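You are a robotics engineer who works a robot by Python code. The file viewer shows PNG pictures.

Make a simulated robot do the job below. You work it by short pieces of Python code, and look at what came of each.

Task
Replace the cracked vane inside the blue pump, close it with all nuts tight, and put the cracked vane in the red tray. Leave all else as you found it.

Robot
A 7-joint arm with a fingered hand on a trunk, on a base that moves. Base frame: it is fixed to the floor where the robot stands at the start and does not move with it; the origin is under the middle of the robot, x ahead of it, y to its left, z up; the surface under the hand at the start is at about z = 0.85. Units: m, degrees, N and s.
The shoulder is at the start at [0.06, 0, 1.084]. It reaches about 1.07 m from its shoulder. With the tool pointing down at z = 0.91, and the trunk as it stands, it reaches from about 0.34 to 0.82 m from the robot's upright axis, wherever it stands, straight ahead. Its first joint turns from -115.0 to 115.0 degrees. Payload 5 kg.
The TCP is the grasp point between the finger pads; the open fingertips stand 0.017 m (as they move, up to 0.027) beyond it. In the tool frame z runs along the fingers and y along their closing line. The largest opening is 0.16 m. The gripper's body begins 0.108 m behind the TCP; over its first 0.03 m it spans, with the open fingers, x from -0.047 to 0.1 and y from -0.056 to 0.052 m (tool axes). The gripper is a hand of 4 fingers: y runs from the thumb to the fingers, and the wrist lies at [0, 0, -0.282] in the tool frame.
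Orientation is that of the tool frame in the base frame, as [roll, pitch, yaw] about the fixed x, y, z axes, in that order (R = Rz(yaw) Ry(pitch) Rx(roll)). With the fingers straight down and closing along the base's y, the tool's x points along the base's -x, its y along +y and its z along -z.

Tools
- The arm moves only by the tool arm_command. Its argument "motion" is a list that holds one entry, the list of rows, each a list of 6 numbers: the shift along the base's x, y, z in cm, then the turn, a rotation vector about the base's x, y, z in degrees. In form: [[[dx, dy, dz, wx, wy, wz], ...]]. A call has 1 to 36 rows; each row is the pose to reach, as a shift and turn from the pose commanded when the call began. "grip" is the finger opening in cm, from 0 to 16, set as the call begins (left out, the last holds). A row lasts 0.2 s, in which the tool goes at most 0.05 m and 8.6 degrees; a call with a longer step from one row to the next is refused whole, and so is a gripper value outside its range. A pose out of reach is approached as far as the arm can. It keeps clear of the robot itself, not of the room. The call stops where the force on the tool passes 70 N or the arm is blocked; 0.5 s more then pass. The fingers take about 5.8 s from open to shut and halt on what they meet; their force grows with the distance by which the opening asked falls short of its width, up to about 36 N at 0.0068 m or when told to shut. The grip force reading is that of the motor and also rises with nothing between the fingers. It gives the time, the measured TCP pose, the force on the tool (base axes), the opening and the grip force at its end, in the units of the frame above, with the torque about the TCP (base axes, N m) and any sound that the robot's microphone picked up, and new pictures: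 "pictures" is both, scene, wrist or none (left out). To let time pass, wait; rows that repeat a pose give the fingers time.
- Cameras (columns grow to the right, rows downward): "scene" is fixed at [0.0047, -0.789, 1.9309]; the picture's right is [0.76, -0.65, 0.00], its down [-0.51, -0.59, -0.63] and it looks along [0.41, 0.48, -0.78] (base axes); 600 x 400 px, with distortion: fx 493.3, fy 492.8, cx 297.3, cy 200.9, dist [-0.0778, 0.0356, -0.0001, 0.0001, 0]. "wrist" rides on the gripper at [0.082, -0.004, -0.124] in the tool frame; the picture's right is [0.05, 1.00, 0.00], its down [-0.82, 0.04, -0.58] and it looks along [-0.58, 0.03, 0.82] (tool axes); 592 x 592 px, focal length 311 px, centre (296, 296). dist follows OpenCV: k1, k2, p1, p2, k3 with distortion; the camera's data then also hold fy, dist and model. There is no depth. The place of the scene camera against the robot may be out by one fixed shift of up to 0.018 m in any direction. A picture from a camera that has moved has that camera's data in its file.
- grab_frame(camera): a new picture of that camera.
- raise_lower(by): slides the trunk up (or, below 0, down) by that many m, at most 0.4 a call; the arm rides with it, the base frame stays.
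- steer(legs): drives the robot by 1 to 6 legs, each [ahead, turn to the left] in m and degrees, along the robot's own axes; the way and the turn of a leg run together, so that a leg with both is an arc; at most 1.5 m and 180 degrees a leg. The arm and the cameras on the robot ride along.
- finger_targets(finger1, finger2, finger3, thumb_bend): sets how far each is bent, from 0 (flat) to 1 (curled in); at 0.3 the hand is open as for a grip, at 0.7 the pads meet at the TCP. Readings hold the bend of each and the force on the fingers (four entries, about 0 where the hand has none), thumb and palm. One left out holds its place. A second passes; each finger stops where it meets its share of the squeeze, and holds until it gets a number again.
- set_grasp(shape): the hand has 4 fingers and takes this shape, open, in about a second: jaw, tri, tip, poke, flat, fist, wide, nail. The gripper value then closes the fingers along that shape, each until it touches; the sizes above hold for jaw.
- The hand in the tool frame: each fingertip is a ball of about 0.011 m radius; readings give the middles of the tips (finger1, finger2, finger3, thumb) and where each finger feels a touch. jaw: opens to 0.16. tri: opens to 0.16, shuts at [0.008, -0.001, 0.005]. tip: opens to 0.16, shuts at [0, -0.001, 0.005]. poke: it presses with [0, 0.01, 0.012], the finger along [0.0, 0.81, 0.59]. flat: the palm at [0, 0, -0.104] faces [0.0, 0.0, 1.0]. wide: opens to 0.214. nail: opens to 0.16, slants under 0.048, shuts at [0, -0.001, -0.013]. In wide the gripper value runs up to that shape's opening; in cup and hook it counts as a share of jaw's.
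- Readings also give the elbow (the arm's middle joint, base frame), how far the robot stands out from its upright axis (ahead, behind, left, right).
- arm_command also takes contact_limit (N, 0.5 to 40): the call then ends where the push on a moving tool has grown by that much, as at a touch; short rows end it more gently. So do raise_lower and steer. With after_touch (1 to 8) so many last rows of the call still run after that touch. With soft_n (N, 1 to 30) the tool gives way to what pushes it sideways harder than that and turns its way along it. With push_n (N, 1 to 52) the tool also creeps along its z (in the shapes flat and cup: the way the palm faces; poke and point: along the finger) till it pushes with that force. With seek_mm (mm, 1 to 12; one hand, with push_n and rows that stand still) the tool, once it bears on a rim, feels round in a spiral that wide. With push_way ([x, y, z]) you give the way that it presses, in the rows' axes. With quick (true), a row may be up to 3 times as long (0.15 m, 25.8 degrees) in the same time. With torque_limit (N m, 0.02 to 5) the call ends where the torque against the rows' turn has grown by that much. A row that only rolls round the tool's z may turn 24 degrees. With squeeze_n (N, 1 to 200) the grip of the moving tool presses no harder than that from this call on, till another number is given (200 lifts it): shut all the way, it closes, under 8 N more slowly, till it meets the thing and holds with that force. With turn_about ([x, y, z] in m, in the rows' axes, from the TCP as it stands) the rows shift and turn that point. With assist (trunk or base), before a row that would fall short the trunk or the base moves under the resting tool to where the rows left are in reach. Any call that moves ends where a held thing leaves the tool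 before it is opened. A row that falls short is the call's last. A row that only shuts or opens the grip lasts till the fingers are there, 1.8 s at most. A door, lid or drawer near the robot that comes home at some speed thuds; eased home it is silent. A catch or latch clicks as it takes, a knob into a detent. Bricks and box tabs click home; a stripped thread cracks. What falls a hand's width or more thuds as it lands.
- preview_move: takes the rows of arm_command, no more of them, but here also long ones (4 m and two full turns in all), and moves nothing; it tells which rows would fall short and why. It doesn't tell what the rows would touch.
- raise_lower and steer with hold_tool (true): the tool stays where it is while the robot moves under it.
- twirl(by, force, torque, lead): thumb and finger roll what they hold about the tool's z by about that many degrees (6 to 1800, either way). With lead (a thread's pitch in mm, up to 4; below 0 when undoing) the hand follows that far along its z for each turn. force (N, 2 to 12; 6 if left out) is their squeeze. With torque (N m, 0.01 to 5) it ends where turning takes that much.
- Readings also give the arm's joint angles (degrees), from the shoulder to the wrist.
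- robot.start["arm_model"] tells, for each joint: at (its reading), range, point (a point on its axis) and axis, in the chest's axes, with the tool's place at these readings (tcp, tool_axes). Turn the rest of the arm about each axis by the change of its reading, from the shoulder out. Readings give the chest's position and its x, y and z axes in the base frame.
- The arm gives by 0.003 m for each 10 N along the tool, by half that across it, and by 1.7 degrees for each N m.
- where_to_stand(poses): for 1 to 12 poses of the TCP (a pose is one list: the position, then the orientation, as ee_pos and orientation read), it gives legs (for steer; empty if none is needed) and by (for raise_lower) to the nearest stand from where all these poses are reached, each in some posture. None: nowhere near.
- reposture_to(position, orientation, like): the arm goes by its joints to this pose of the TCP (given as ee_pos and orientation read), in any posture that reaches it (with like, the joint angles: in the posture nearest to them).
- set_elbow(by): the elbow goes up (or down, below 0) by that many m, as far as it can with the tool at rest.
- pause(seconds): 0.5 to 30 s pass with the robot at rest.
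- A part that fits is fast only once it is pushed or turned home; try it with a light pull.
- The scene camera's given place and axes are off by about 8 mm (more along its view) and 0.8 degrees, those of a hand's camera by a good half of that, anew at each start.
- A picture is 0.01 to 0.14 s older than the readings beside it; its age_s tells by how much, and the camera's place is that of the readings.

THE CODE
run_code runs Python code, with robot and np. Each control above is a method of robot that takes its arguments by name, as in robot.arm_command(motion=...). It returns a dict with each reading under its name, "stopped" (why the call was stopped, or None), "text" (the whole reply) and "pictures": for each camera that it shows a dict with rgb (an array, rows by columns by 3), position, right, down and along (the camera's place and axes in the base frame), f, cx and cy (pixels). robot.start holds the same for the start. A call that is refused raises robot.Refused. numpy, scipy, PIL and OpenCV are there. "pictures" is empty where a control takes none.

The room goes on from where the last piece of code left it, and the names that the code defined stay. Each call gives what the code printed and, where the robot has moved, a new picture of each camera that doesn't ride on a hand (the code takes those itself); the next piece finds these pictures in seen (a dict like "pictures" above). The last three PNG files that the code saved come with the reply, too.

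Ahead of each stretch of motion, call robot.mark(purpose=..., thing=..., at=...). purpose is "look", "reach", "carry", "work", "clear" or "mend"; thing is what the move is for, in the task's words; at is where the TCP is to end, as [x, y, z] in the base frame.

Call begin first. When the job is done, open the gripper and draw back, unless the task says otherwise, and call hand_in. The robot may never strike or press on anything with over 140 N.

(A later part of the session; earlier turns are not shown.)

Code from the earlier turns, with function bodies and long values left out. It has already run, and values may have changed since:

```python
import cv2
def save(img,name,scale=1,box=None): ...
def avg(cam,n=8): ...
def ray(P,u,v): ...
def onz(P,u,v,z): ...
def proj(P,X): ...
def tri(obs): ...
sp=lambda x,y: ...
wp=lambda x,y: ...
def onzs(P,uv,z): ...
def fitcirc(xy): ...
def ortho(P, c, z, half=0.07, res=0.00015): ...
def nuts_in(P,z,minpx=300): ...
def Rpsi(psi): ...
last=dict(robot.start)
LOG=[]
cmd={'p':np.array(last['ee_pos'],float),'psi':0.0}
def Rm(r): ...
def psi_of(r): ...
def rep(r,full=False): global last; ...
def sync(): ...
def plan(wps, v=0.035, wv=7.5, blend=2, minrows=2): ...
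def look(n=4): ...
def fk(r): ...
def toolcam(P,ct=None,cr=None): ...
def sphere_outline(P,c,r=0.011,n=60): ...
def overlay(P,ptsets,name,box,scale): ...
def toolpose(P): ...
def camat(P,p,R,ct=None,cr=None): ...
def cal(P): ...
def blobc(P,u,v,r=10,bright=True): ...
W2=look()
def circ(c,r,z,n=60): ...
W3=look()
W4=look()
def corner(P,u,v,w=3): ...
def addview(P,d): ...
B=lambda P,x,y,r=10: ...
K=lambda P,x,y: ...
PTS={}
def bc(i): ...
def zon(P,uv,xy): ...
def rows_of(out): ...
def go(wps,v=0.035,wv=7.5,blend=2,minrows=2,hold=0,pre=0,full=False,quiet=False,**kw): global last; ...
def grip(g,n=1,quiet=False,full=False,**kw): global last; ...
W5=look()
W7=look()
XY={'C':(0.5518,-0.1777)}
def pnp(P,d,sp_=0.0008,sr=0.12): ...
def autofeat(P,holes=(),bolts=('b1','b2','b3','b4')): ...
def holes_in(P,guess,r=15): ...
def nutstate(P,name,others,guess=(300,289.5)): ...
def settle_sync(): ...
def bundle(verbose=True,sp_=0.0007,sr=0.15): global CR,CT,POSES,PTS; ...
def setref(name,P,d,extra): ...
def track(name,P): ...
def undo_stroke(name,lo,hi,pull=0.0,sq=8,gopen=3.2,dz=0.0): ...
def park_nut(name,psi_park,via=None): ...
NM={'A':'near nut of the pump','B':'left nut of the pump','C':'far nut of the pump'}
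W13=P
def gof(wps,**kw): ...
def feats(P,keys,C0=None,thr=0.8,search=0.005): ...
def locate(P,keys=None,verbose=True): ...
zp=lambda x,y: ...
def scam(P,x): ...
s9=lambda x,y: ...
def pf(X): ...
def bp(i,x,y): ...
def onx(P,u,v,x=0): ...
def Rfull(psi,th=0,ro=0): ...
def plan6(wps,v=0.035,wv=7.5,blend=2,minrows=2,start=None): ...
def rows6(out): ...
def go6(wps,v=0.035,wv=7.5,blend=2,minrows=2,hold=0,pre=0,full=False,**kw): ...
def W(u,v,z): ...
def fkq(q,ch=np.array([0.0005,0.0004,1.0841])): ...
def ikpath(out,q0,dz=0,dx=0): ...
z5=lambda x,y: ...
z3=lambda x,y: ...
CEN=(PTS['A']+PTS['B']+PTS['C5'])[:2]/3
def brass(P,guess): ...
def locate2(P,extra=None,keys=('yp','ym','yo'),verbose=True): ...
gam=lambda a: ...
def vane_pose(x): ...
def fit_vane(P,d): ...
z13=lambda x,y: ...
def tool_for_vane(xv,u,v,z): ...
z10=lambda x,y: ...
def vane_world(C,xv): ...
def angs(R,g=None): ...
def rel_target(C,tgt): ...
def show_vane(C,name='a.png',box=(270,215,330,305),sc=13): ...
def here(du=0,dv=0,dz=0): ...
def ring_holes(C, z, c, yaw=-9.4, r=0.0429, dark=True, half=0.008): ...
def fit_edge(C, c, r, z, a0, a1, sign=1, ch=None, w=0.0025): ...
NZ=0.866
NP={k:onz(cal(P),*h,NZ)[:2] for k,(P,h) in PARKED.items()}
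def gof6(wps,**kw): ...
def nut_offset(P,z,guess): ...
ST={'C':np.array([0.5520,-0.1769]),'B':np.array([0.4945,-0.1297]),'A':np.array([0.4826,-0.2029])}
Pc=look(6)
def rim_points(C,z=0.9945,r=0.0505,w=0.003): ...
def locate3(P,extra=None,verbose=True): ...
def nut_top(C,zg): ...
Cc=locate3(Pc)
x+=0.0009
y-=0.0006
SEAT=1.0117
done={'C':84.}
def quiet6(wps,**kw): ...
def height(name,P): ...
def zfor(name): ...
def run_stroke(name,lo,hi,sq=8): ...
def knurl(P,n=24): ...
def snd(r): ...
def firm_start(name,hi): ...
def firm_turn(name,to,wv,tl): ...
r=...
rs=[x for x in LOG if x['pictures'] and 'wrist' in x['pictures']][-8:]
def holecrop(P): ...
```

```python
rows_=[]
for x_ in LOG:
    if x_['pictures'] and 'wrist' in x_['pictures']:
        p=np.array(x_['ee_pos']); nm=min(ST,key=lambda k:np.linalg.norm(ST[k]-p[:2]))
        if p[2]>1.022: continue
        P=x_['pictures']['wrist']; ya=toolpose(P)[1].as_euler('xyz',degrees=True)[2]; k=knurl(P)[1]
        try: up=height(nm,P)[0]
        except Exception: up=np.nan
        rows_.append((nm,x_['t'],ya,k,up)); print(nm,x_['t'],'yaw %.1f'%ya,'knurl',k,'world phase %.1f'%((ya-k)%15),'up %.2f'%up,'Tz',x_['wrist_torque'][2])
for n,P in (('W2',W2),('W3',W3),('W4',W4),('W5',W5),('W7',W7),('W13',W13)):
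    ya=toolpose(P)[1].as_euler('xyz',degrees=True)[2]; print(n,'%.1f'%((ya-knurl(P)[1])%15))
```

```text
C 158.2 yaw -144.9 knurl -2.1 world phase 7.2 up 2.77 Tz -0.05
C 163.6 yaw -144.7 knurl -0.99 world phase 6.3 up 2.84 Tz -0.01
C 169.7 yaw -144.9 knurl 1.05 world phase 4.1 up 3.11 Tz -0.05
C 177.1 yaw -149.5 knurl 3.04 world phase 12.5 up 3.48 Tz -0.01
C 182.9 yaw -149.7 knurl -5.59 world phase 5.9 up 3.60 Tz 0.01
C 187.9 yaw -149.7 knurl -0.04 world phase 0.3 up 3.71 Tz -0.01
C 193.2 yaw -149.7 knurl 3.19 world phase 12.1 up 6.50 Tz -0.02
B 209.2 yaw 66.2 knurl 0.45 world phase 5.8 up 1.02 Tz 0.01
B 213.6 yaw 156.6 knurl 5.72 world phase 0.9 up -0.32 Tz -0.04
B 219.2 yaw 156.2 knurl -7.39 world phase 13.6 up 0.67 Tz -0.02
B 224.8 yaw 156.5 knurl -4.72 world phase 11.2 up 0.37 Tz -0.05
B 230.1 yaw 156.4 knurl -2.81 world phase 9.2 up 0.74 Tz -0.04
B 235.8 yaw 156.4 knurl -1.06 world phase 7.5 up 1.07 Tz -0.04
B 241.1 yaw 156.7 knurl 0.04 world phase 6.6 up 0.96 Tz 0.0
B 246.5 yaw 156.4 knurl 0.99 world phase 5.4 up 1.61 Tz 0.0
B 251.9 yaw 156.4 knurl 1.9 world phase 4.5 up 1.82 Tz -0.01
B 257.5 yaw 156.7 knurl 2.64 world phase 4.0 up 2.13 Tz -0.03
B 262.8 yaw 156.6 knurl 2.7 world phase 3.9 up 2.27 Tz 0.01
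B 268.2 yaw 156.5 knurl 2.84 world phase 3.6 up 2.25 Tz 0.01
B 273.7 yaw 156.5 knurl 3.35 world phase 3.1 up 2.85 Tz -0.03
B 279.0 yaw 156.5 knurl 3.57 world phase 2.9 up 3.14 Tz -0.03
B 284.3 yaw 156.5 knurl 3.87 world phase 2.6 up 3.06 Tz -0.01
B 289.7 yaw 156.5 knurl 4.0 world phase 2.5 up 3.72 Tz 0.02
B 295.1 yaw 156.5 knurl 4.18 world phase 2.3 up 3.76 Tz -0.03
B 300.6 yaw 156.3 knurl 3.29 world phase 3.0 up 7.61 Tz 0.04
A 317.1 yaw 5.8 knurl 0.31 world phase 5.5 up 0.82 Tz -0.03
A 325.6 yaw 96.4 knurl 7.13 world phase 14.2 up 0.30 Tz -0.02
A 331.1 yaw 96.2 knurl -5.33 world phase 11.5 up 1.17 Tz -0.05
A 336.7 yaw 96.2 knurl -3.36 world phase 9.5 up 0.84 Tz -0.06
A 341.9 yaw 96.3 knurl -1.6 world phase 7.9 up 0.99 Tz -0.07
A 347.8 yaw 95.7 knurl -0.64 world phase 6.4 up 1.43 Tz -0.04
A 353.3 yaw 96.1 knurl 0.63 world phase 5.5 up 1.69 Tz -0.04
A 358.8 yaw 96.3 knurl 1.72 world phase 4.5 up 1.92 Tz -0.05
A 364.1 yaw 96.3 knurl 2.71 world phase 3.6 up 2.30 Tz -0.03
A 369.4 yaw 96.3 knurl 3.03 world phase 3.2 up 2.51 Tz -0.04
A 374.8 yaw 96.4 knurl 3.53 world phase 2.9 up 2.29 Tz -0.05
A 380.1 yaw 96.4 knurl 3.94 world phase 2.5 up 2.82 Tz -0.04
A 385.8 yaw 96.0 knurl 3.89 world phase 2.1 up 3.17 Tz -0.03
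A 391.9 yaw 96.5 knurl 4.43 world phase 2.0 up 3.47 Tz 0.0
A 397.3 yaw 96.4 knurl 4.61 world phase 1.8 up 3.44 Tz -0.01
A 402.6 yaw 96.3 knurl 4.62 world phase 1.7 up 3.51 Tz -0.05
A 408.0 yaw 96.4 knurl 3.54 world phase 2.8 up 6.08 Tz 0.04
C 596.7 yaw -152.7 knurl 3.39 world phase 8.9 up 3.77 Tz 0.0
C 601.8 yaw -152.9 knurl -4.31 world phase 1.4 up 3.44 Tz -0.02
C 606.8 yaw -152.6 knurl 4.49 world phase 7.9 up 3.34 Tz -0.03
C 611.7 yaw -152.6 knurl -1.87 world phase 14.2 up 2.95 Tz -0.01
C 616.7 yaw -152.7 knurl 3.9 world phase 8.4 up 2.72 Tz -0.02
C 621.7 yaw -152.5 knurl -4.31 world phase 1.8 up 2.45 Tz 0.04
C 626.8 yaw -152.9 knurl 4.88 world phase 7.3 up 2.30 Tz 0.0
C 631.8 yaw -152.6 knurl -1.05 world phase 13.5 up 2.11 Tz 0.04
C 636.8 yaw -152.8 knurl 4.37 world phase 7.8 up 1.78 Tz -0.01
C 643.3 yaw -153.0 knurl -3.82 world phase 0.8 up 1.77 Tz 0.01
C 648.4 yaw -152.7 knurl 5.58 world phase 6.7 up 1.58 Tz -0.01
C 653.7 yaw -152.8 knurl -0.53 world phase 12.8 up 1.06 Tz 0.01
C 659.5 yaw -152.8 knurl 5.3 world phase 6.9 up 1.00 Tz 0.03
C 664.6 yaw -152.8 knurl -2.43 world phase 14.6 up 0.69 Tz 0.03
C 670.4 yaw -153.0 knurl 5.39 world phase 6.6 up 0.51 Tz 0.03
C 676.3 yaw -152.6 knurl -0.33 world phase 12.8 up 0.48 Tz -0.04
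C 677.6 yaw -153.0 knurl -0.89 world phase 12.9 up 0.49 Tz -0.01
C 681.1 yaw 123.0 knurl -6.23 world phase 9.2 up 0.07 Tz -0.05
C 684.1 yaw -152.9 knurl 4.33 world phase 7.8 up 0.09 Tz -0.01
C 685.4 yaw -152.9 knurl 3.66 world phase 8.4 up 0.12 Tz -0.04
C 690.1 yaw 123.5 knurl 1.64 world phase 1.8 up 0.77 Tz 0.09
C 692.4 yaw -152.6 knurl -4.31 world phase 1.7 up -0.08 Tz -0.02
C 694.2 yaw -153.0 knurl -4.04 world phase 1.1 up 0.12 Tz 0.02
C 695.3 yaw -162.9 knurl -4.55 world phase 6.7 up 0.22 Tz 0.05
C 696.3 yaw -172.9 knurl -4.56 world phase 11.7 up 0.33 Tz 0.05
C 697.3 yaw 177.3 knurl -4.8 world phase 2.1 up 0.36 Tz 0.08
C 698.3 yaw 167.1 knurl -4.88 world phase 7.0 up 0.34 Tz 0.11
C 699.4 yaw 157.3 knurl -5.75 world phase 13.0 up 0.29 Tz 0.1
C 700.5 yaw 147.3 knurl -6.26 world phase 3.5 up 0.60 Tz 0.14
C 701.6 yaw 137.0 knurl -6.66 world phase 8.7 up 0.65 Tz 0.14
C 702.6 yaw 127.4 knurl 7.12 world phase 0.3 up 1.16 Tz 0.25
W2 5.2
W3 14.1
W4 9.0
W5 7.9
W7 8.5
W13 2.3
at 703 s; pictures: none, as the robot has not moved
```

```python
print(last['text'])
for i in range(3):
    q=robot.pause(seconds=0.5); print(q['wrist_torque'],q.get('mean force'),q.get('touch'))
robot.mark(purpose='clear',thing=NM['C'],at=[*ST['C'],1.05])
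g=grip(3.4,pictures='wrist'); P=look(4); ya=toolpose(P)[1].as_euler('xyz',degrees=True)[2]; print('phase',(ya-knurl(P)[1])%15,snd(g))
save(np.hstack([holecrop(P) for P in (W2,rs[7]['pictures']['wrist'],P)]),'a.png')
```

```text
t: 702.6
ee_pos: [0.551, -0.1765, 1.0134]
orientation: [179.8, 0.1, 127.3]
wrist_force: [-3.9, 1.8, 0.1]
wrist_torque: [0.03, -0.01, 0.25]
gripper_width: 0.0206
finger_force: 22.0
shape: tip
bend: [0.27, 0.65, 0.27, 0.65]
finger forces: [0.0, 19.6, 0.1, 0.0, 21.6, 0.0]
fingertips: [[0.0296, 0.0956, 0.0044], [0.0007, 0.0198, 0.0061], [-0.0294, 0.0943, 0.0044], [-0.0005, -0.0215, 0.0041]]
touch: [-, [-0.0005, 0.0125, 0.0059], -, [0.0007, -0.0121, 0.0039]]
joint angles: [12.5, 31.9, -6.7, 60.5, -29.9, 106.0, -89.2]
elbow: [0.1754, -0.0548, 1.2707]
joints allow a turn about the tool's z of: [330.0, -90.0]
trunk travel left (down, up): [-0.573, 0.417]
robot x, y, heading: [-0.1153, 0.0021, -0.1]
stands out: [0.777, 0.302, 0.345, 0.345]
chest position: [-0.1169, -0.0002, 0.9629]
chest axes: [[1.0, 0.002, 0.0002], [-0.002, 1.0, -0.0001], [-0.0002, 0.0001, 1.0]]
[0.05, 0.03, 0.21] [-4.83, 1.32, -0.09] [None, [-0.0019, 0.0121, 0.0058], None, [0.0012, -0.0116, 0.004]]
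[0.04, 0.0, 0.21] [-4.82, 1.82, -0.03] [None, [-0.0006, 0.0129, 0.0058], None, [0.0005, -0.0113, 0.0043]]
[0.03, 0.01, 0.23] [-5.0, 1.93, 0.22] [None, [-0.0003, 0.013, 0.0057], None, [0.001, -0.0126, 0.004]]
t 706.4 pos [0.5508, -0.1765, 1.013] ori [179.7, 0.1, 127.7] F [0.1, -0.6, 0.1] T [-0.01, 0.04, -0.04] w 0.036 ff [0.0, 0.1, 0.0, 0.0, 0.3, 0.0] tips [-0.0003, 0.0273, 0.0062] [0.0008, -0.0312, 0.0041] stop None {}
phase 1.2310965922741417 []
at 706 s; pictures: scene, a.png
```

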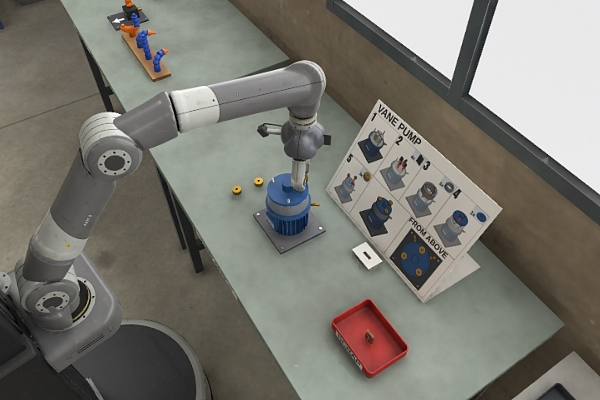

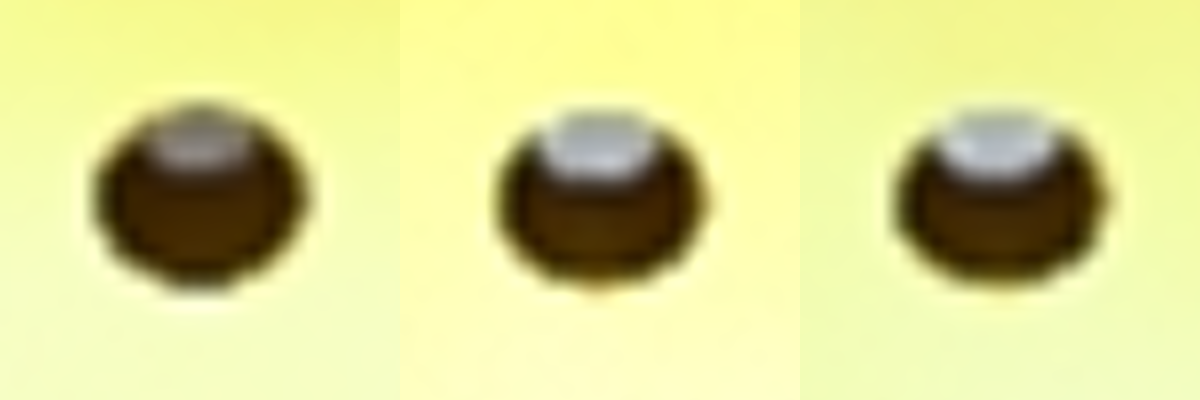

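```python
NP['B']=np.array([0.5359,-0.0069]); NP['A']=np.array([0.4702,0.0093])
def fetch_nut(name,psi_pick,psi_hi,via_out,via_in):
    global x,y,Pc,Cc
    robot.mark(purpose='reach',thing=NM[name],at=[*NP[name],0.868])
    gof6([(*cmd['p'][:2],1.055,cmd['psi']),via_out,(*NP[name],0.98,psi_pick),(*NP[name],0.893,psi_pick)],v=0.028,blend=3,hold=1,squeeze_n=10,grip=3.5)
    P=look(4); o=nut_offset(P,NZ,NP[name]); print(o); assert np.linalg.norm(o)<0.005
    q=NP[name]+0.8*o+Rpsi(psi_pick).apply([0.0004,0,0])[:2]
    go6([(*q,0.8682,psi_pick)],v=0.005,blend=2,grip=3.2)
    Pa=look(3); print(toolpose(Pa)[0],holes_in(Pa,[(300,286)]))
    g=grip(1.4,squeeze_n=10); print(g.get('touch'))
    robot.mark(purpose='carry',thing=NM[name],at=[*ST[name],1.017])
    x,y=ST[name]+[-0.0002,0.0]
    r=go6([(*q,0.98,psi_pick),via_in,(x,y,1.05,psi_hi),(x,y,1.030,psi_hi)],v=0.025,blend=3,hold=1); print(r.get('touch'))
    Pc=look(6); Cc=locate3(Pc); h=holes_in(Pc,[(300,286)])[0]; print(h)
    for dz in(-0.0005,-0.002): print(dz,onz(Cc,*h,Cc['tp'][2]+dz)[:2]-ST[name],nut_top(Cc,Cc['tp'][2]+dz))
    save(np.hstack([P['rgb'][235:325,250:350] for P in (Pa,Pc)]),'a.png',5)
    overlay(Cc,[proj(Cc,circ(CEN,.0503,0.9945,120))]+[proj(Cc,circ(ST[k],.002,1.006,12)) for k in 'ABC'],'w.png',(120,60,500,400),3)
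fetch_nut('B',-24,-24,(0.545,-0.07,1.055,-35),(0.515,-0.06,1.055,-24))
```

```text
t 710.2 pos [0.5345, -0.0054, 0.8937] ori [179.8, 0.0, 155.9] F [-0.1, -1.1, -0.9] T [-0.02, 0.0, -0.01] w 0.0361 ff [0.1, 0.0, 0.1, 0.0, 0.1, 0.1] tips [0.0002, 0.0283, 0.0058] [-0.0001, -0.0297, 0.0034] stop None {}
   joints [2.6, 27.3, 2.4, 85.0, -23.8, 80.0, -88.6]
tool [ 0.5354 -0.0061  0.8941] nut [ 0.5365 -0.007   0.866 ] hole [297.2628 260.5548]
[ 0.001  -0.0008]
t 712.2 pos [0.5359, -0.0062, 0.8703] ori [179.8, 0.0, 155.9] F [0.3, 0.8, 0.9] T [-0.02, 0.02, -0.01] w 0.0314 ff [0.1, 0.0, 0.1, 0.1, 0.0, 0.1] tips [-0.0003, 0.0259, 0.0063] [0.0003, -0.0288, 0.0041] stop None {}
   joints [2.7, 28.7, 2.6, 86.6, -22.6, 76.2, -87.1]
[ 0.5368 -0.007   0.8681] [[296.6888 283.3571]]
t 713.5 pos [0.5358, -0.0062, 0.8701] ori [179.8, 0.0, 155.9] F [-0.1, 0.2, 0.0] T [0.01, 0.03, -0.02] w 0.0213 ff [0.0, 8.6, 0.1, 0.0, 8.8, 0.0] tips [0.0004, 0.0204, 0.0066] [-0.0005, -0.0229, 0.0043] stop None {}
[None, [-0.0005, 0.0129, 0.0057], None, [-0.0003, -0.0125, 0.0044]]
t 717.4 pos [0.4926, -0.1304, 1.0321] ori [179.8, 0.0, 155.9] F [0.8, 0.2, -0.2] T [0.03, 0.03, -0.01] w 0.0214 ff [0.1, 8.8, 0.0, 0.0, 8.7, 0.0] tips [0.0004, 0.0204, 0.0066] [-0.0005, -0.0229, 0.0043] stop None {}
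   joints [12.8, 20.1, -0.9, 75.6, -31.0, 101.5, -111.0]
[None, [0.0001, 0.0128, 0.006], None, [0.0005, -0.0124, 0.0045]]
located [ 0.494  -0.1307  1.0307] [179.69  -0.12 155.89] cmd [ 0.4943 -0.1297  1.03  ] ['b1', 'b2', 'b3', 'c1', 'pBL'] rim 17 0.31117829835969335
[300.0666 284.259 ]
-0.0005 [-0.0011  0.0001] [ 0.4928 -0.1293  0.0122]
-0.002 [-0.0002 -0.0002] [ 0.4937 -0.1296  0.0124]
at 717 s; pictures: scene, a.png, w.png
```

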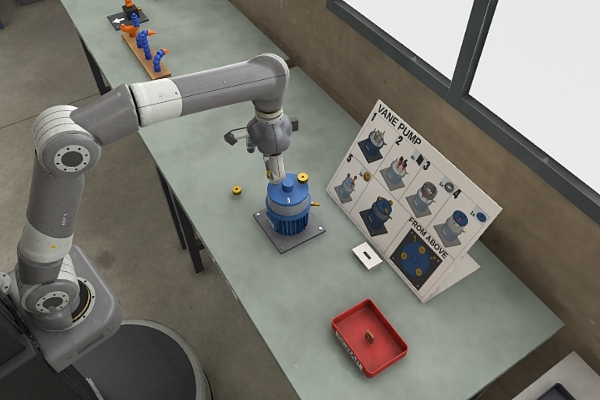

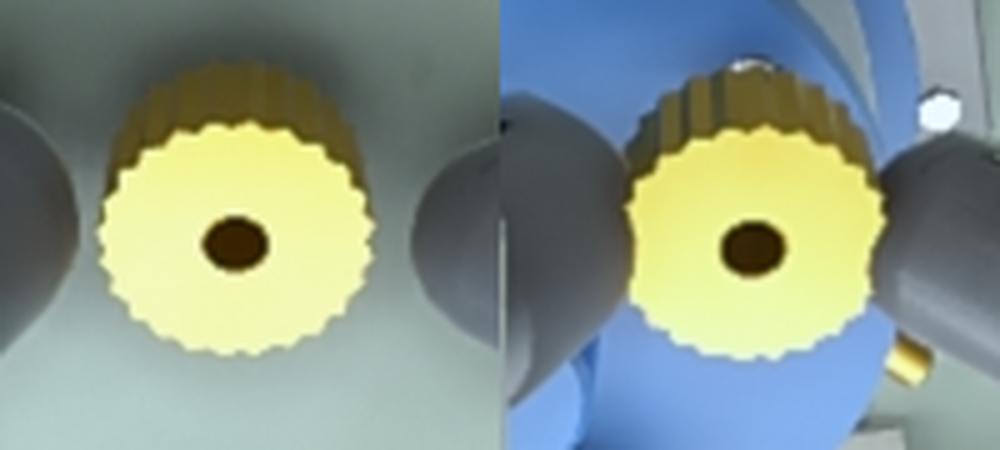

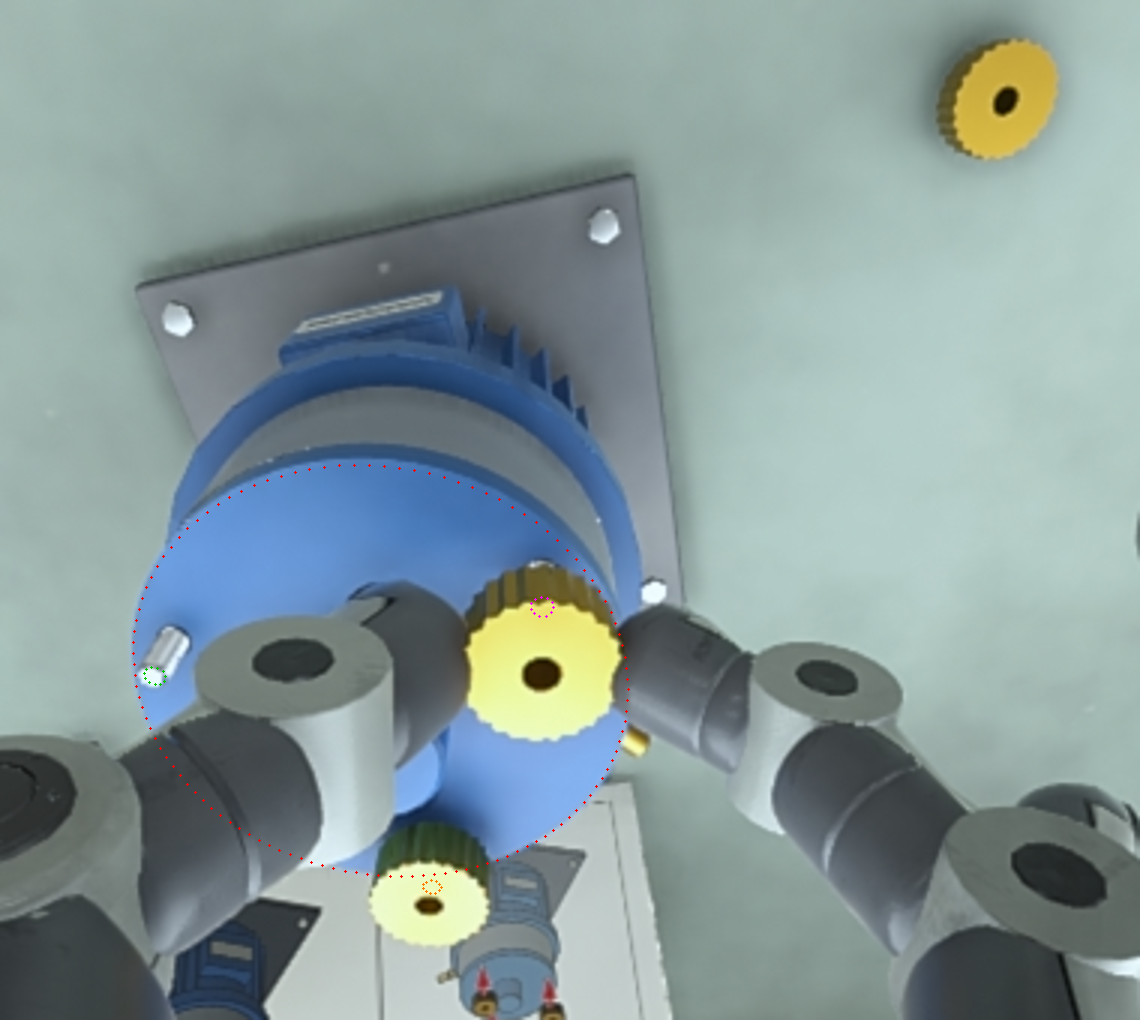

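```python
y+=0.0002
r=go6([(x,y,1.0285,-24),(x,y,1.0135,-24)],v=0.001,blend=3,contact_limit=2.0); print(r.get('touch'))
Pd=look(6); Cd=locate3(Pd); h=holes_in(Pd,[(300,286)])[0]; print(h,zon(Cd,h,ST['B']))
save(np.hstack([P['rgb'][235:325,250:350] for P in (Pc,Pd)]),'a.png',7)
```

```text
t 721.8 pos [0.4948, -0.1302, 1.0176] ori [179.7, 0.0, 155.9] F [1.7, -1.5, -1.4] T [0.02, 0.01, 0.01] w 0.0209 ff [0.0, 8.6, 0.0, 0.0, 9.3, 0.1] tips [-0.0005, 0.0205, 0.006] [-0.0005, -0.0229, 0.0043] stop stopped in row 19: the force on the tool changed by as much as was asked; the commanded pose now lies on the row's line, as far along as the tool got {}
   joints [12.8, 20.2, -0.8, 77.5, -29.7, 98.8, -109.7]
[None, [0.0001, 0.0119, 0.0067], None, [-0.0002, -0.0125, 0.0036]]
located [ 0.4954 -0.1305  1.0163] [179.69  -0.12 155.91] cmd [ 0.4943 -0.1295  1.0176] ['b1', 'b2', 'c1'] rim 19 0.2894582862637343
[299.157  284.8074] (np.float64(1.016389829654624), np.float64(0.00012050895876887264))
at 722 s; pictures: scene, a.png
```

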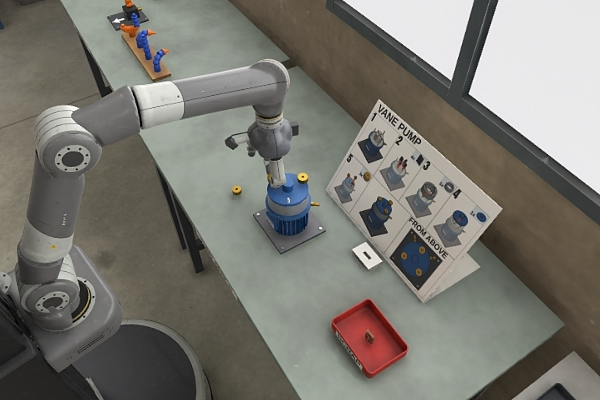

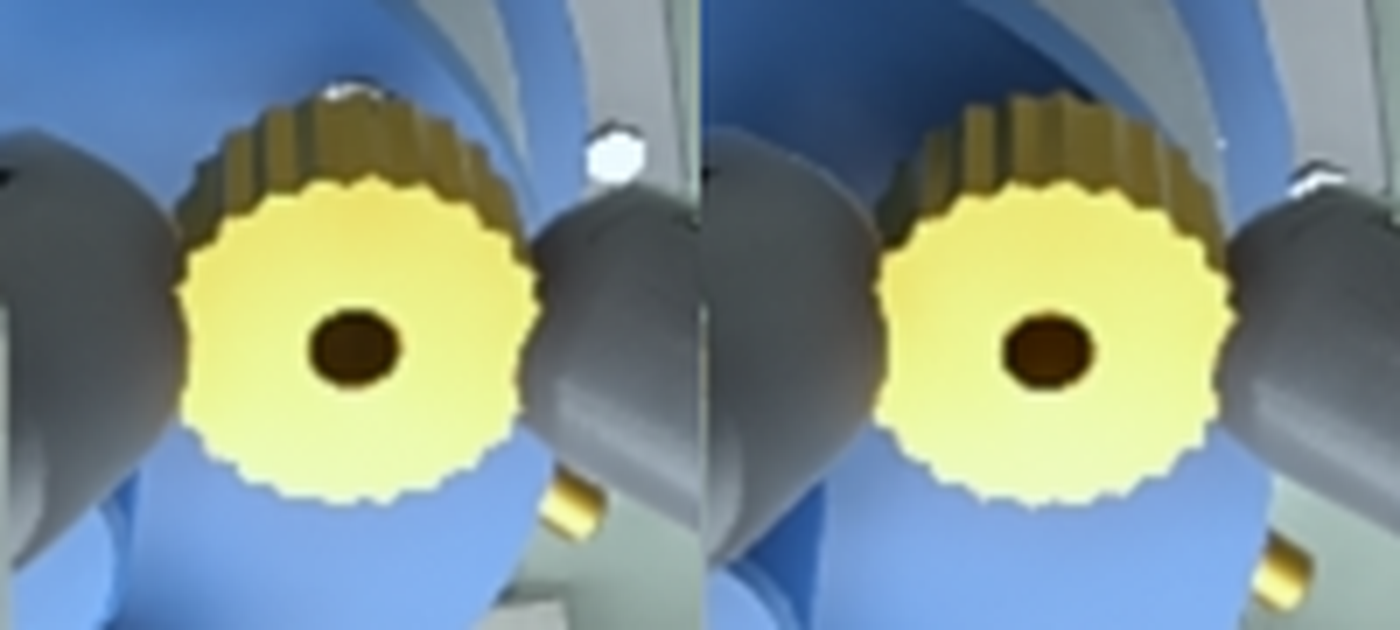

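```python
robot.mark(purpose='work',thing=NM['B'],at=[*ST['B'],1.0125])
XY['B']=(0.4943,-0.1296); done['B']=90.
cmd['p'][2]=1.0168
r=go6([(x,y,1.0159,-114)],wv=14,blend=1,torque_limit=0.2)
n=0
while done['B']+90<=1440:
    r,e=run_stroke('B',-114,-24); n+=1
    if r['stopped'] or abs(e)>1.0: break
P=look(3); save(P['rgb'],'a.png',3,(150,120,520,420))
```

```text
t 723.8 pos [0.4943, -0.1306, 1.0171] ori [179.6, 0.2, 66.2] F [-1.1, -2.4, -1.0] T [0.01, 0.01, -0.01] w 0.0213 ff [0.0, 9.5, 0.0, 0.1, 10.5, 0.0] tips [-0.0005, 0.0205, 0.006] [-0.0005, -0.0229, 0.0043] stop None {}
   joints [2.9, 20.4, -14.0, 77.9, -25.5, 98.3, -22.8]
B before: up 4.57 exp 3.75 hole [299.1 287.6] tool [ 0.4949 -0.1304  1.0145] free 0.1 | done 180.0 t 730.1 F [1.7, 3.0, 0.4] Tz 0.01 [0.0, 6.6, 0.1, 0.0, 6.3] []
B before: up 4.59 exp 3.50 hole [300.1 288.3] tool [ 0.4944 -0.131   1.0144] free 0.1 | done 270.0 t 735.5 F [0.2, -0.3, 0.7] Tz 0.01 [0.1, 6.8, 0.0, 0.0, 6.8] []
at 736 s; pictures: scene, a.png
```

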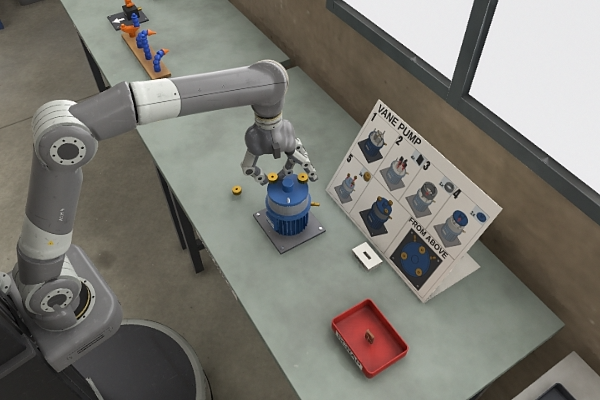

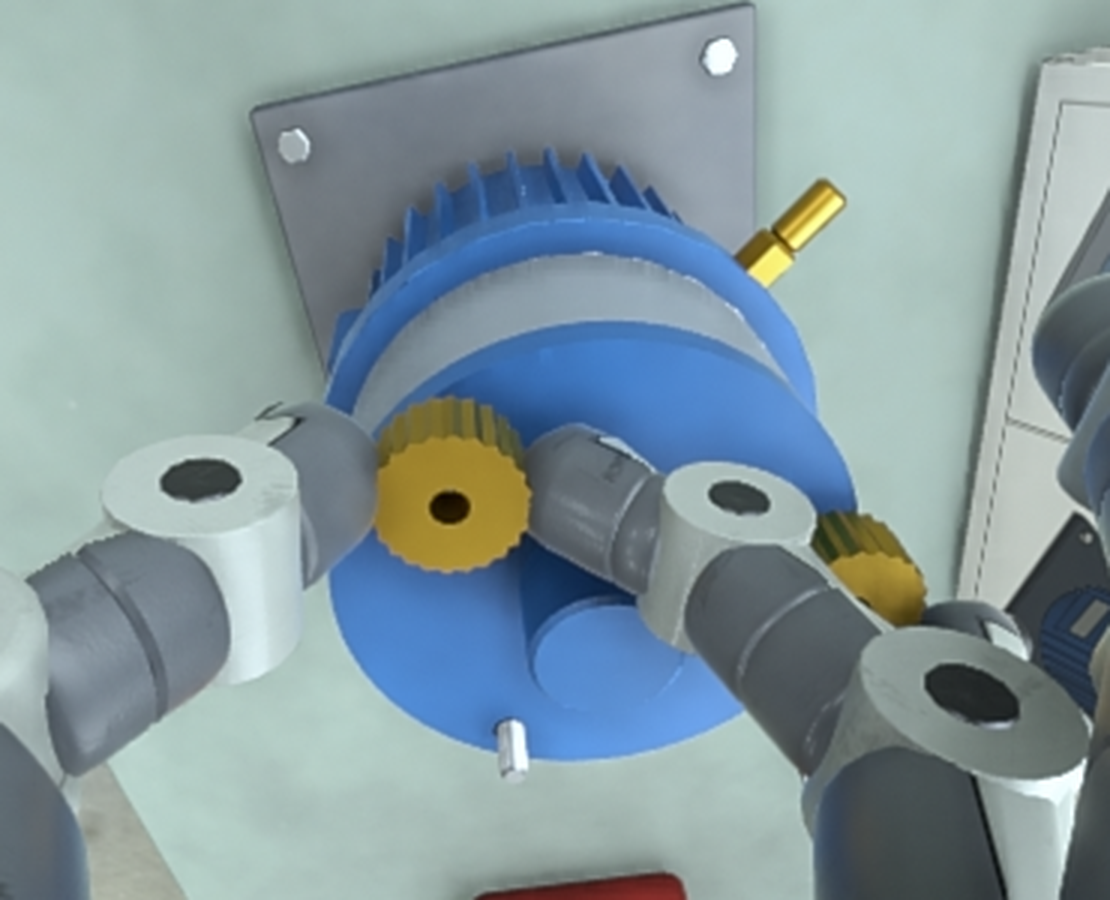

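```python
Ps=[x_['pictures']['wrist'] for x_ in LOG if x_['pictures'] and 'wrist' in x_['pictures']][-2:]
def height2(name,P,others,bolts):
    d=autofeat(P,others,bolts); d.update(feats(P,['c1','c2','c3','pBL'])); C=pnp(P,d)
    while C['err']>0.9 and len(d)>3:
        k=max([k for k in d if k not in others],key=lambda k:np.linalg.norm(proj(C,PTS[k])[0]-d[k])); del d[k]; C=pnp(P,d)
    h=holes_in(P,[(299.5,287)])[0]; return (zon(C,h,ST[name])[0]-SEAT)*1e3,h,C,list(d)
for P in [Pd]+Ps:
    C,h,rise,n=track('B',P); o=height2('B',P,'C',('b1','b2')); print('%.2f'%rise,n,'| %.2f'%o[0],o[3],o[2]['tp'],holes_in(P,proj(o[2],PTS['C']),r=10),h)
save(np.hstack([P['rgb'][170:410,130:350] for P in [Pd]+Ps]),'a.png',2.5)
```

```text
2.94 3 | 4.15 ['C', 'b1', 'b2'] [ 0.4948 -0.1301  1.0168] [[259.2845 377.96  ]] [299.157  284.8074]
2.99 3 | 3.71 ['C', 'b1', 'b2'] [ 0.494  -0.1298  1.0153] [[258.3587 380.6084]] [299.1027 287.6207]
2.69 3 | 3.53 ['C', 'b1', 'b2'] [ 0.4935 -0.1303  1.015 ] [[258.721  381.4925]] [300.143  288.3105]
at 736 s; pictures: a.png
```

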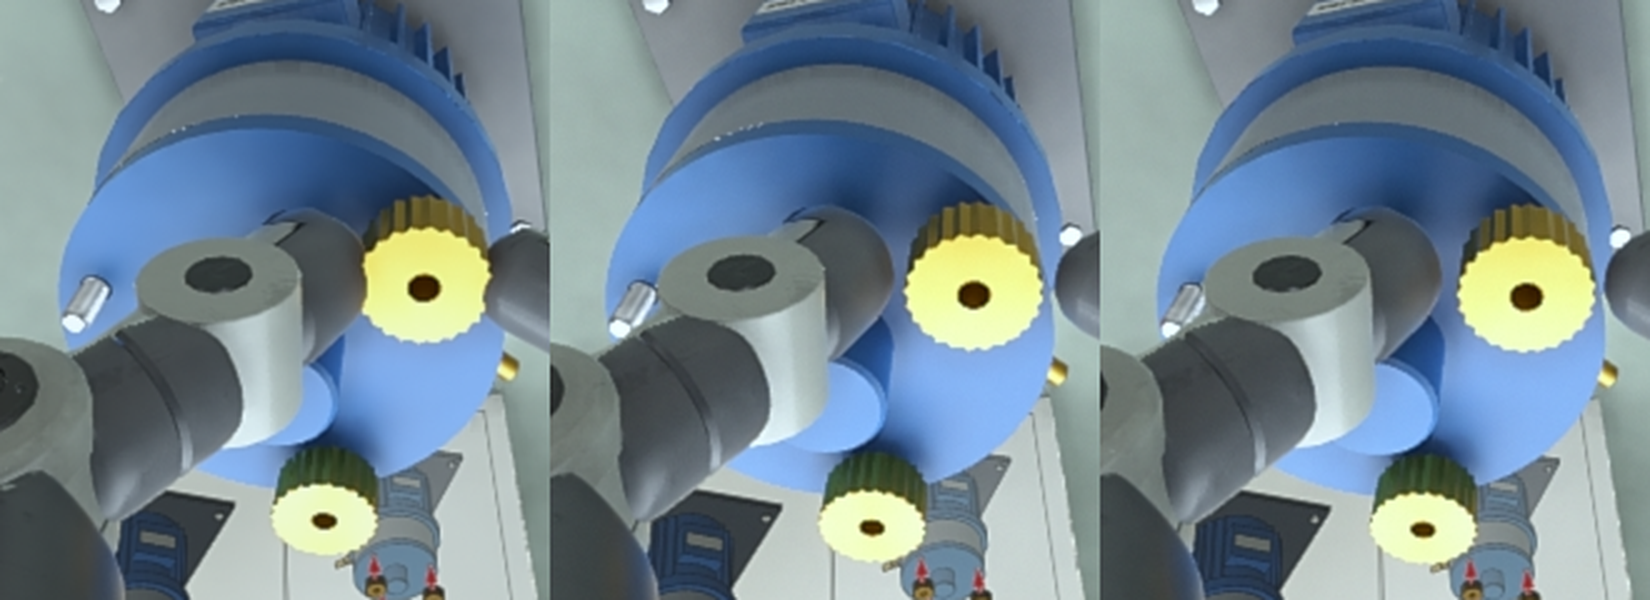

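```python
def height(name,P):
    return height2(name,P,{'B':'C','A':'BC','C':'AB'}[name],{'B':('b1','b2'),'A':('b1','b2'),'C':('b1','b4')}[name])[:3]
while done['B']+90<=1440:
    r,e=run_stroke('B',-114,-24)
    if r['stopped'] or abs(e)>0.8: break
```

```text
B before: up 2.97 exp 3.25 hole [299.4 289.3] tool [ 0.493  -0.1302  1.0144] free 0.1 | done 360.0 t 740.9 F [0.0, 2.4, -0.5] Tz 0.03 [0.1, 6.7, 0.1, 0.0, 6.8] []
B before: up 3.37 exp 3.00 hole [300.9 288.6] tool [ 0.4941 -0.1306  1.0135] free 0.1 | done 450.0 t 746.4 F [1.0, 1.6, -0.5] Tz 0.03 [0.0, 6.8, 0.0, 0.0, 6.1] []
B before: up 3.10 exp 2.75 hole [300.2 287.7] tool [ 0.4943 -0.1304  1.0137] free 0.1 | done 540.0 t 751.8 F [-1.3, 1.2, 0.1] Tz 0.0 [0.0, 6.1, 0.1, 0.0, 6.7] []
B before: up 1.79 exp 2.50 hole [299.7 290.1] tool [ 0.4923 -0.1298  1.0136] free 0.1 | done 630.0 t 757.1 F [1.8, 1.9, -0.2] Tz 0.03 [0.1, 6.5, 0.0, 0.0, 5.9] []
B before: up 1.54 exp 2.25 hole [299.2 289.1] tool [ 0.4926 -0.1297  1.0139] free 0.1 | done 720.0 t 762.4 F [2.4, 1.3, -0.5] Tz 0.01 [0.0, 7.2, 0.0, 0.0, 6.0] []
B before: up 1.48 exp 2.00 hole [300.  288.9] tool [ 0.4927 -0.1299  1.0137] free 0.0 | done 810.0 t 767.8 F [2.1, 2.2, -1.0] Tz 0.02 [0.0, 7.5, 0.0, 0.0, 6.0] []
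B before: up 1.76 exp 1.75 hole [299.  288.7] tool [ 0.4935 -0.1301  1.0129] free 0.2 | done 900.0 t 773.3 F [5.2, 0.7, 0.1] Tz 0.0 [0.0, 9.1, 0.1, 0.1, 5.3] []
B before: up 1.54 exp 1.50 hole [300.5 288.2] tool [ 0.4934 -0.1303  1.0132] free 0.4 | done 990.0 t 779.3 F [0.6, 0.7, -0.3] Tz 0.03 [0.0, 6.9, 0.0, 0.1, 7.4] []
STOP stopped in row 6: the torque grew by the amount asked; the commanded pose is now the measured one [-179.7, -1.5, 91.9] [0.09, -0.02, 0.05]
B before: up -46.22 exp 1.25 hole [301.6 282.6] tool [ 0.4733 -0.1171  1.0125] free 65.0 | done 1080.0 t 785.5 F [1.1, 2.8, -0.1] Tz 0.05 [0.1, 3.5, 0.0, 0.0, 0.4] []
at 786 s; pictures: scene
```

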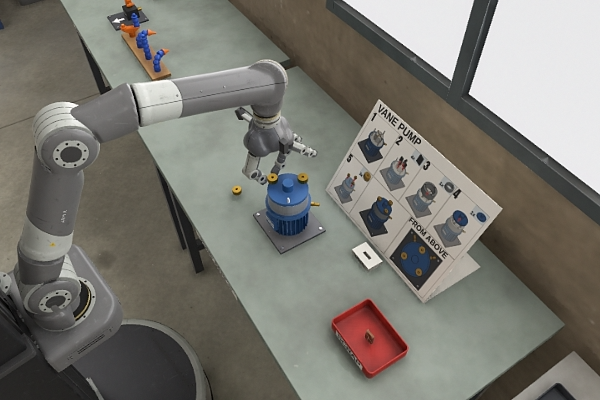

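```python
for x_ in LOG[-4:]: print(x_['text'],'\n-----')
Pb=LOG[-3]['pictures']['wrist']; P=look(4)
save(Pb['rgb'],'a.png',1.6); save(P['rgb'],'b.png',1.6)
S=avg('scene',8); save(S['rgb'],'s.png',9,(235,130,335,230)); print(cmd)
```

```text
t: 779.3
ee_pos: [0.4928, -0.1277, 1.0125]
orientation: [-180.0, 0.3, 66.0]
wrist_force: [0.6, 0.7, -0.3]
wrist_torque: [-0.01, 0.02, 0.03]
gripper_width: 0.0211
finger_force: 7.8
shape: tip
bend: [0.25, 0.65, 0.27, 0.65]
finger forces: [0.0, 6.9, 0.0, 0.1, 7.4, 0.0]
fingertips: [[0.0299, 0.0969, 0.0038], [-0.0001, 0.0208, 0.0059], [-0.0298, 0.0938, 0.004], [-0.0001, -0.0236, 0.0033]]
touch: [-, [-0.001, 0.013, 0.0054], -, [0.0007, -0.0119, 0.0041]]
joint angles: [4.8, 20.5, -11.4, 78.1, -26.3, 98.2, -21.9]
elbow: [0.1146, -0.0205, 1.3146]
joints allow a turn about the tool's z of: [280.0, -160.0]
trunk travel left (down, up): [-0.572, 0.418]
robot x, y, heading: [-0.1153, 0.0021, -0.1]
stands out: [0.727, 0.302, 0.345, 0.345]
chest position: [-0.1167, -0.0003, 0.9628]
chest axes: [[1.0, 0.0019, -0.0001], [-0.0019, 1.0, 0.0], [0.0001, 0.0, 1.0]] 
-----
t: 782.2
ee_pos: [0.4724, -0.1163, 1.0122]
orientation: [179.7, -3.0, 152.1]
wrist_force: [-60.4, 26.0, -0.4]
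wrist_torque: [0.42, 1.1, -2.15]
gripper_width: 0.0308
finger_force: 0.1
shape: tip
bend: [0.25, 0.63, 0.27, 0.62]
finger forces: [0.0, 0.0, 0.0, 0.0, 65.0, 0.1]
fingertips: [[0.0299, 0.0969, 0.0038], [0.0001, 0.0252, 0.0057], [-0.0298, 0.0938, 0.004], [0.0004, -0.0294, 0.0054]]
touch: [-, -, -, [-0.0076, -0.0331, 0.0177]]
joint angles: [14.6, 19.9, 1.9, 79.1, -30.9, 101.3, -106.1]
elbow: [0.108, -0.0391, 1.3117]
joints allow a turn about the tool's z of: [360.0, -70.0]
trunk travel left (down, up): [-0.572, 0.418]
robot x, y, heading: [-0.1156, 0.0021, -0.1]
stands out: [0.677, 0.302, 0.345, 0.345]
chest position: [-0.1231, 0.0019, 0.9619]
chest axes: [[1.0, 0.0015, 0.0051], [-0.0015, 1.0, -0.0024], [-0.0051, 0.0024, 1.0]] 
-----
t: 783.9
ee_pos: [0.4726, -0.1179, 1.013]
orientation: [179.9, -3.1, 152.0]
wrist_force: [-62.8, 22.5, 0.8]
mean force: [-60.7, 24.85, 1.86]
wrist_torque: [0.37, 1.23, -2.14]
gripper_width: 0.0176
finger_force: 0.0
shape: tip
bend: [0.16, 0.72, 0.18, 0.64]
finger forces: [0.1, 0.1, 0.1, 0.1, 65.8, 0.0]
fingertips: [[0.0297, 0.1063, 0.0004], [0.0002, 0.0065, 0.0022], [-0.03, 0.1062, -0.0026], [0.0007, -0.0265, 0.0049]]
touch: [-, -, -, [-0.0073, -0.0307, 0.0188]]
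joint angles: [14.6, 20.0, 1.9, 79.0, -31.2, 101.6, -106.3]
elbow: [0.108, -0.0391, 1.3117]
joints allow a turn about the tool's z of: [360.0, -70.0]
trunk travel left (down, up): [-0.572, 0.418]
robot x, y, heading: [-0.1154, 0.0021, -0.1]
stands out: [0.682, 0.302, 0.345, 0.345]
chest position: [-0.1233, 0.0017, 0.962]
chest axes: [[1.0, 0.0018, 0.0055], [-0.0018, 1.0, -0.0022], [-0.0055, 0.0022, 1.0]] 
-----
t: 785.5
ee_pos: [0.493, -0.1135, 1.0101]
orientation: [-179.7, -1.5, 91.9]
wrist_force: [1.1, 2.8, -0.1]
wrist_torque: [0.09, -0.02, 0.05]
gripper_width: 0.0158
finger_force: 0.0
shape: tip
bend: [0.01, 0.65, 0.02, 0.66]
finger forces: [0.1, 3.5, 0.0, 0.0, 0.4, 0.0]
fingertips: [[0.0299, 0.1251, -0.0146], [0.0006, 0.0196, 0.0073], [-0.0301, 0.1231, -0.0127], [0.0001, -0.0197, 0.0038]]
touch: [-, [-0.0054, 0.0174, 0.0195], -, [-0.0073, -0.0083, 0.0044]]
joint angles: [7.9, 20.2, -6.5, 78.5, -26.5, 98.7, -46.5]
elbow: [0.112, -0.0282, 1.3129]
joints allow a turn about the tool's z of: [300.0, -130.0]
trunk travel left (down, up): [-0.572, 0.418]
robot x, y, heading: [-0.1167, -0.0, 0.4]
stands out: [0.749, 0.302, 0.345, 0.345]
chest position: [-0.1169, 0.0006, 0.9626]
chest axes: [[1.0, 0.0025, -0.0002], [-0.0025, 1.0, -0.0009], [0.0002, 0.0009, 1.0]]
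stopped in row 6: the torque grew by the amount asked; the commanded pose is now the measured one 
-----
{'p': array([ 0.4943, -0.1296,  1.013 ]), 'psi': np.float64(-87.66666666666667), 'tilt': None, 'th': np.float64(0.0), 'ro': np.float64(0.0)}
at 786 s; pictures: a.png, b.png, s.png
```

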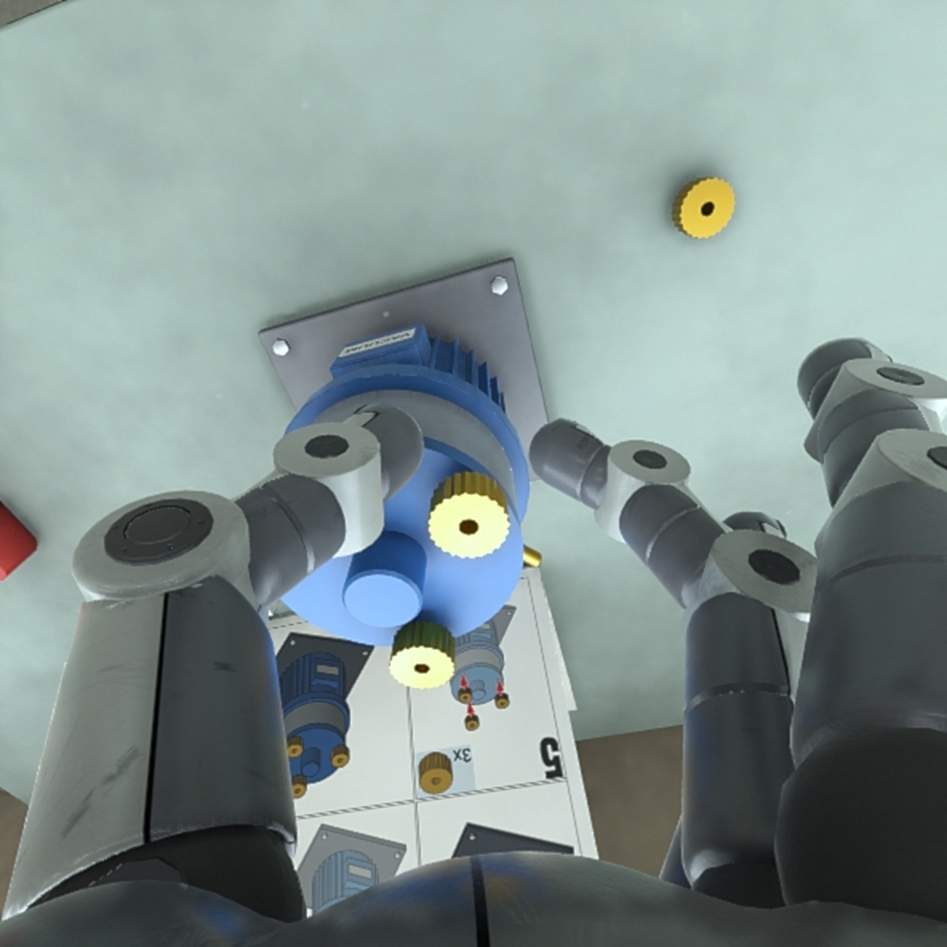

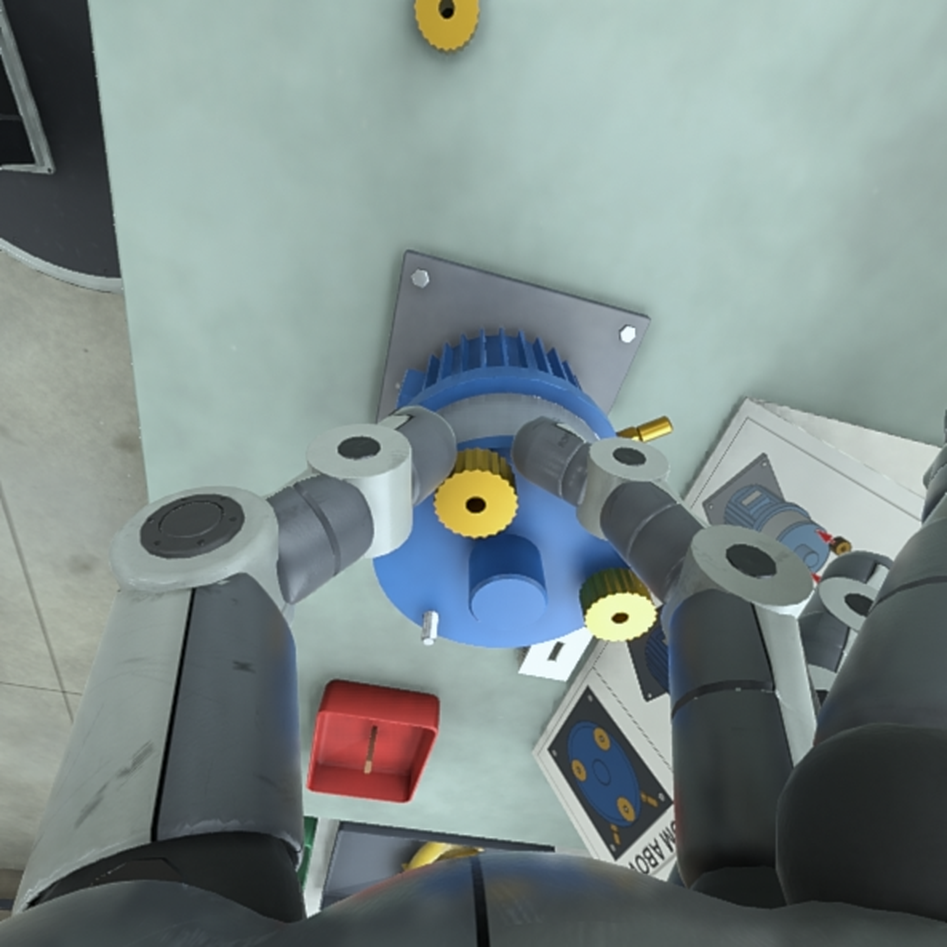

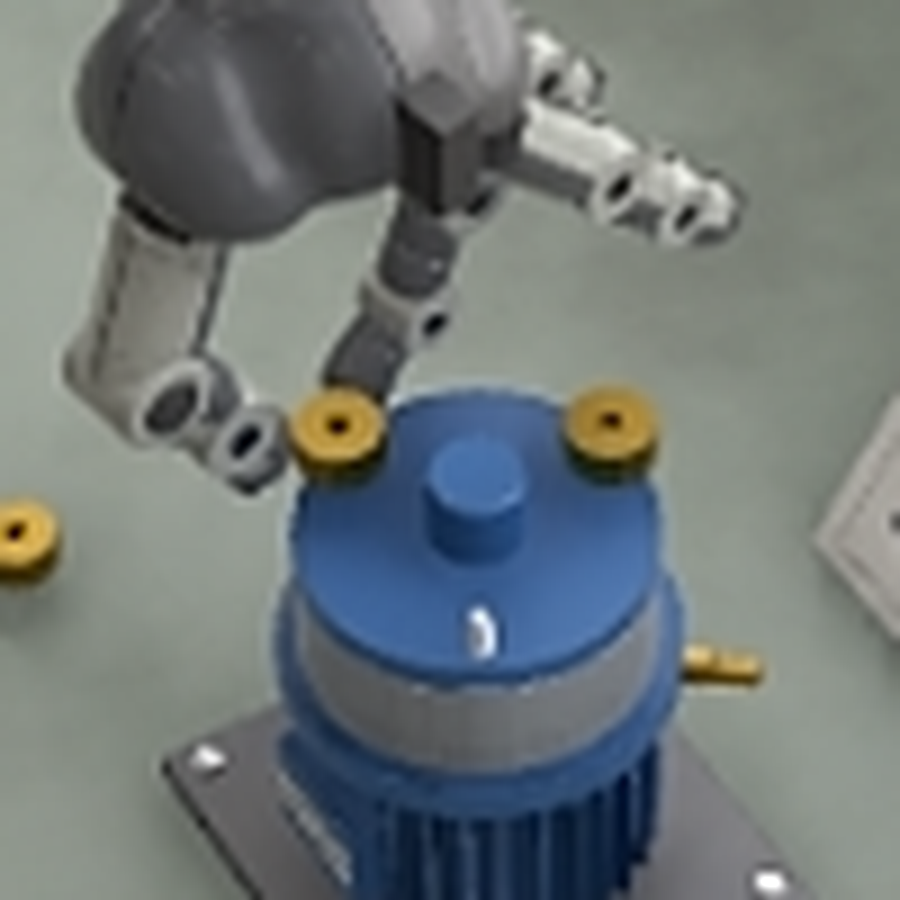

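```python
p,R=toolpose(P); a_=angs(R); print(p,a_)
cmd.update(p=(p+np.array(last['ee_pos']))/2,psi=a_[0],th=a_[1]+0.1,ro=a_[2])
robot.mark(purpose='mend',thing=NM['B'],at=[*ST['B'],1.0155])
r=go6([(cmd['p'][0],cmd['p'][1]+0.002,1.017,-86,0,0)],v=0.002,wv=2,blend=2,minrows=6,grip=3.5,contact_limit=8)
P=look(4); o=height2('B',P,'C',('b2','b3')) if False else None
C=locate3(P); print(holes_in(P,proj(C,[*ST['B'],1.013])),proj(C,[*ST['B'],1.013]))
overlay(C,[proj(C,circ(CEN,.0503,0.9945,120))]+[proj(C,circ(ST[k],.003,z,12)) for k,z in (('A',1.006),('B',1.013),('C',1.0117))],'w.png',(180,140,460,420),4)
```

```text
[ 0.4954 -0.1135  1.0094] [-88.1731   1.7269   0.1626]
t 787.5 pos [0.4928, -0.1142, 1.0185] ori [-179.8, 0.6, 93.4] F [0.0, 1.4, -1.2] T [-0.02, 0.0, 0.01] w 0.0356 ff [0.1, 0.1, 0.0, 0.1, 0.0, 0.0] tips [-0.0006, 0.0278, 0.0066] [-0.0003, -0.03, 0.0043] stop None {}
   joints [6.8, 19.6, -6.4, 78.4, -28.6, 98.7, -46.5]
located [ 0.4937 -0.1153  1.0176] [-179.93    0.49   93.34] cmd [ 0.4942 -0.1115  1.017 ] ['b2', 'b3', 'c2', 'c3', 'h2', 'pBL'] rim 24 0.27070730291722456
[[296.9541 305.5483]] [[296.4643 305.0706]]
at 788 s; pictures: scene, w.png
```

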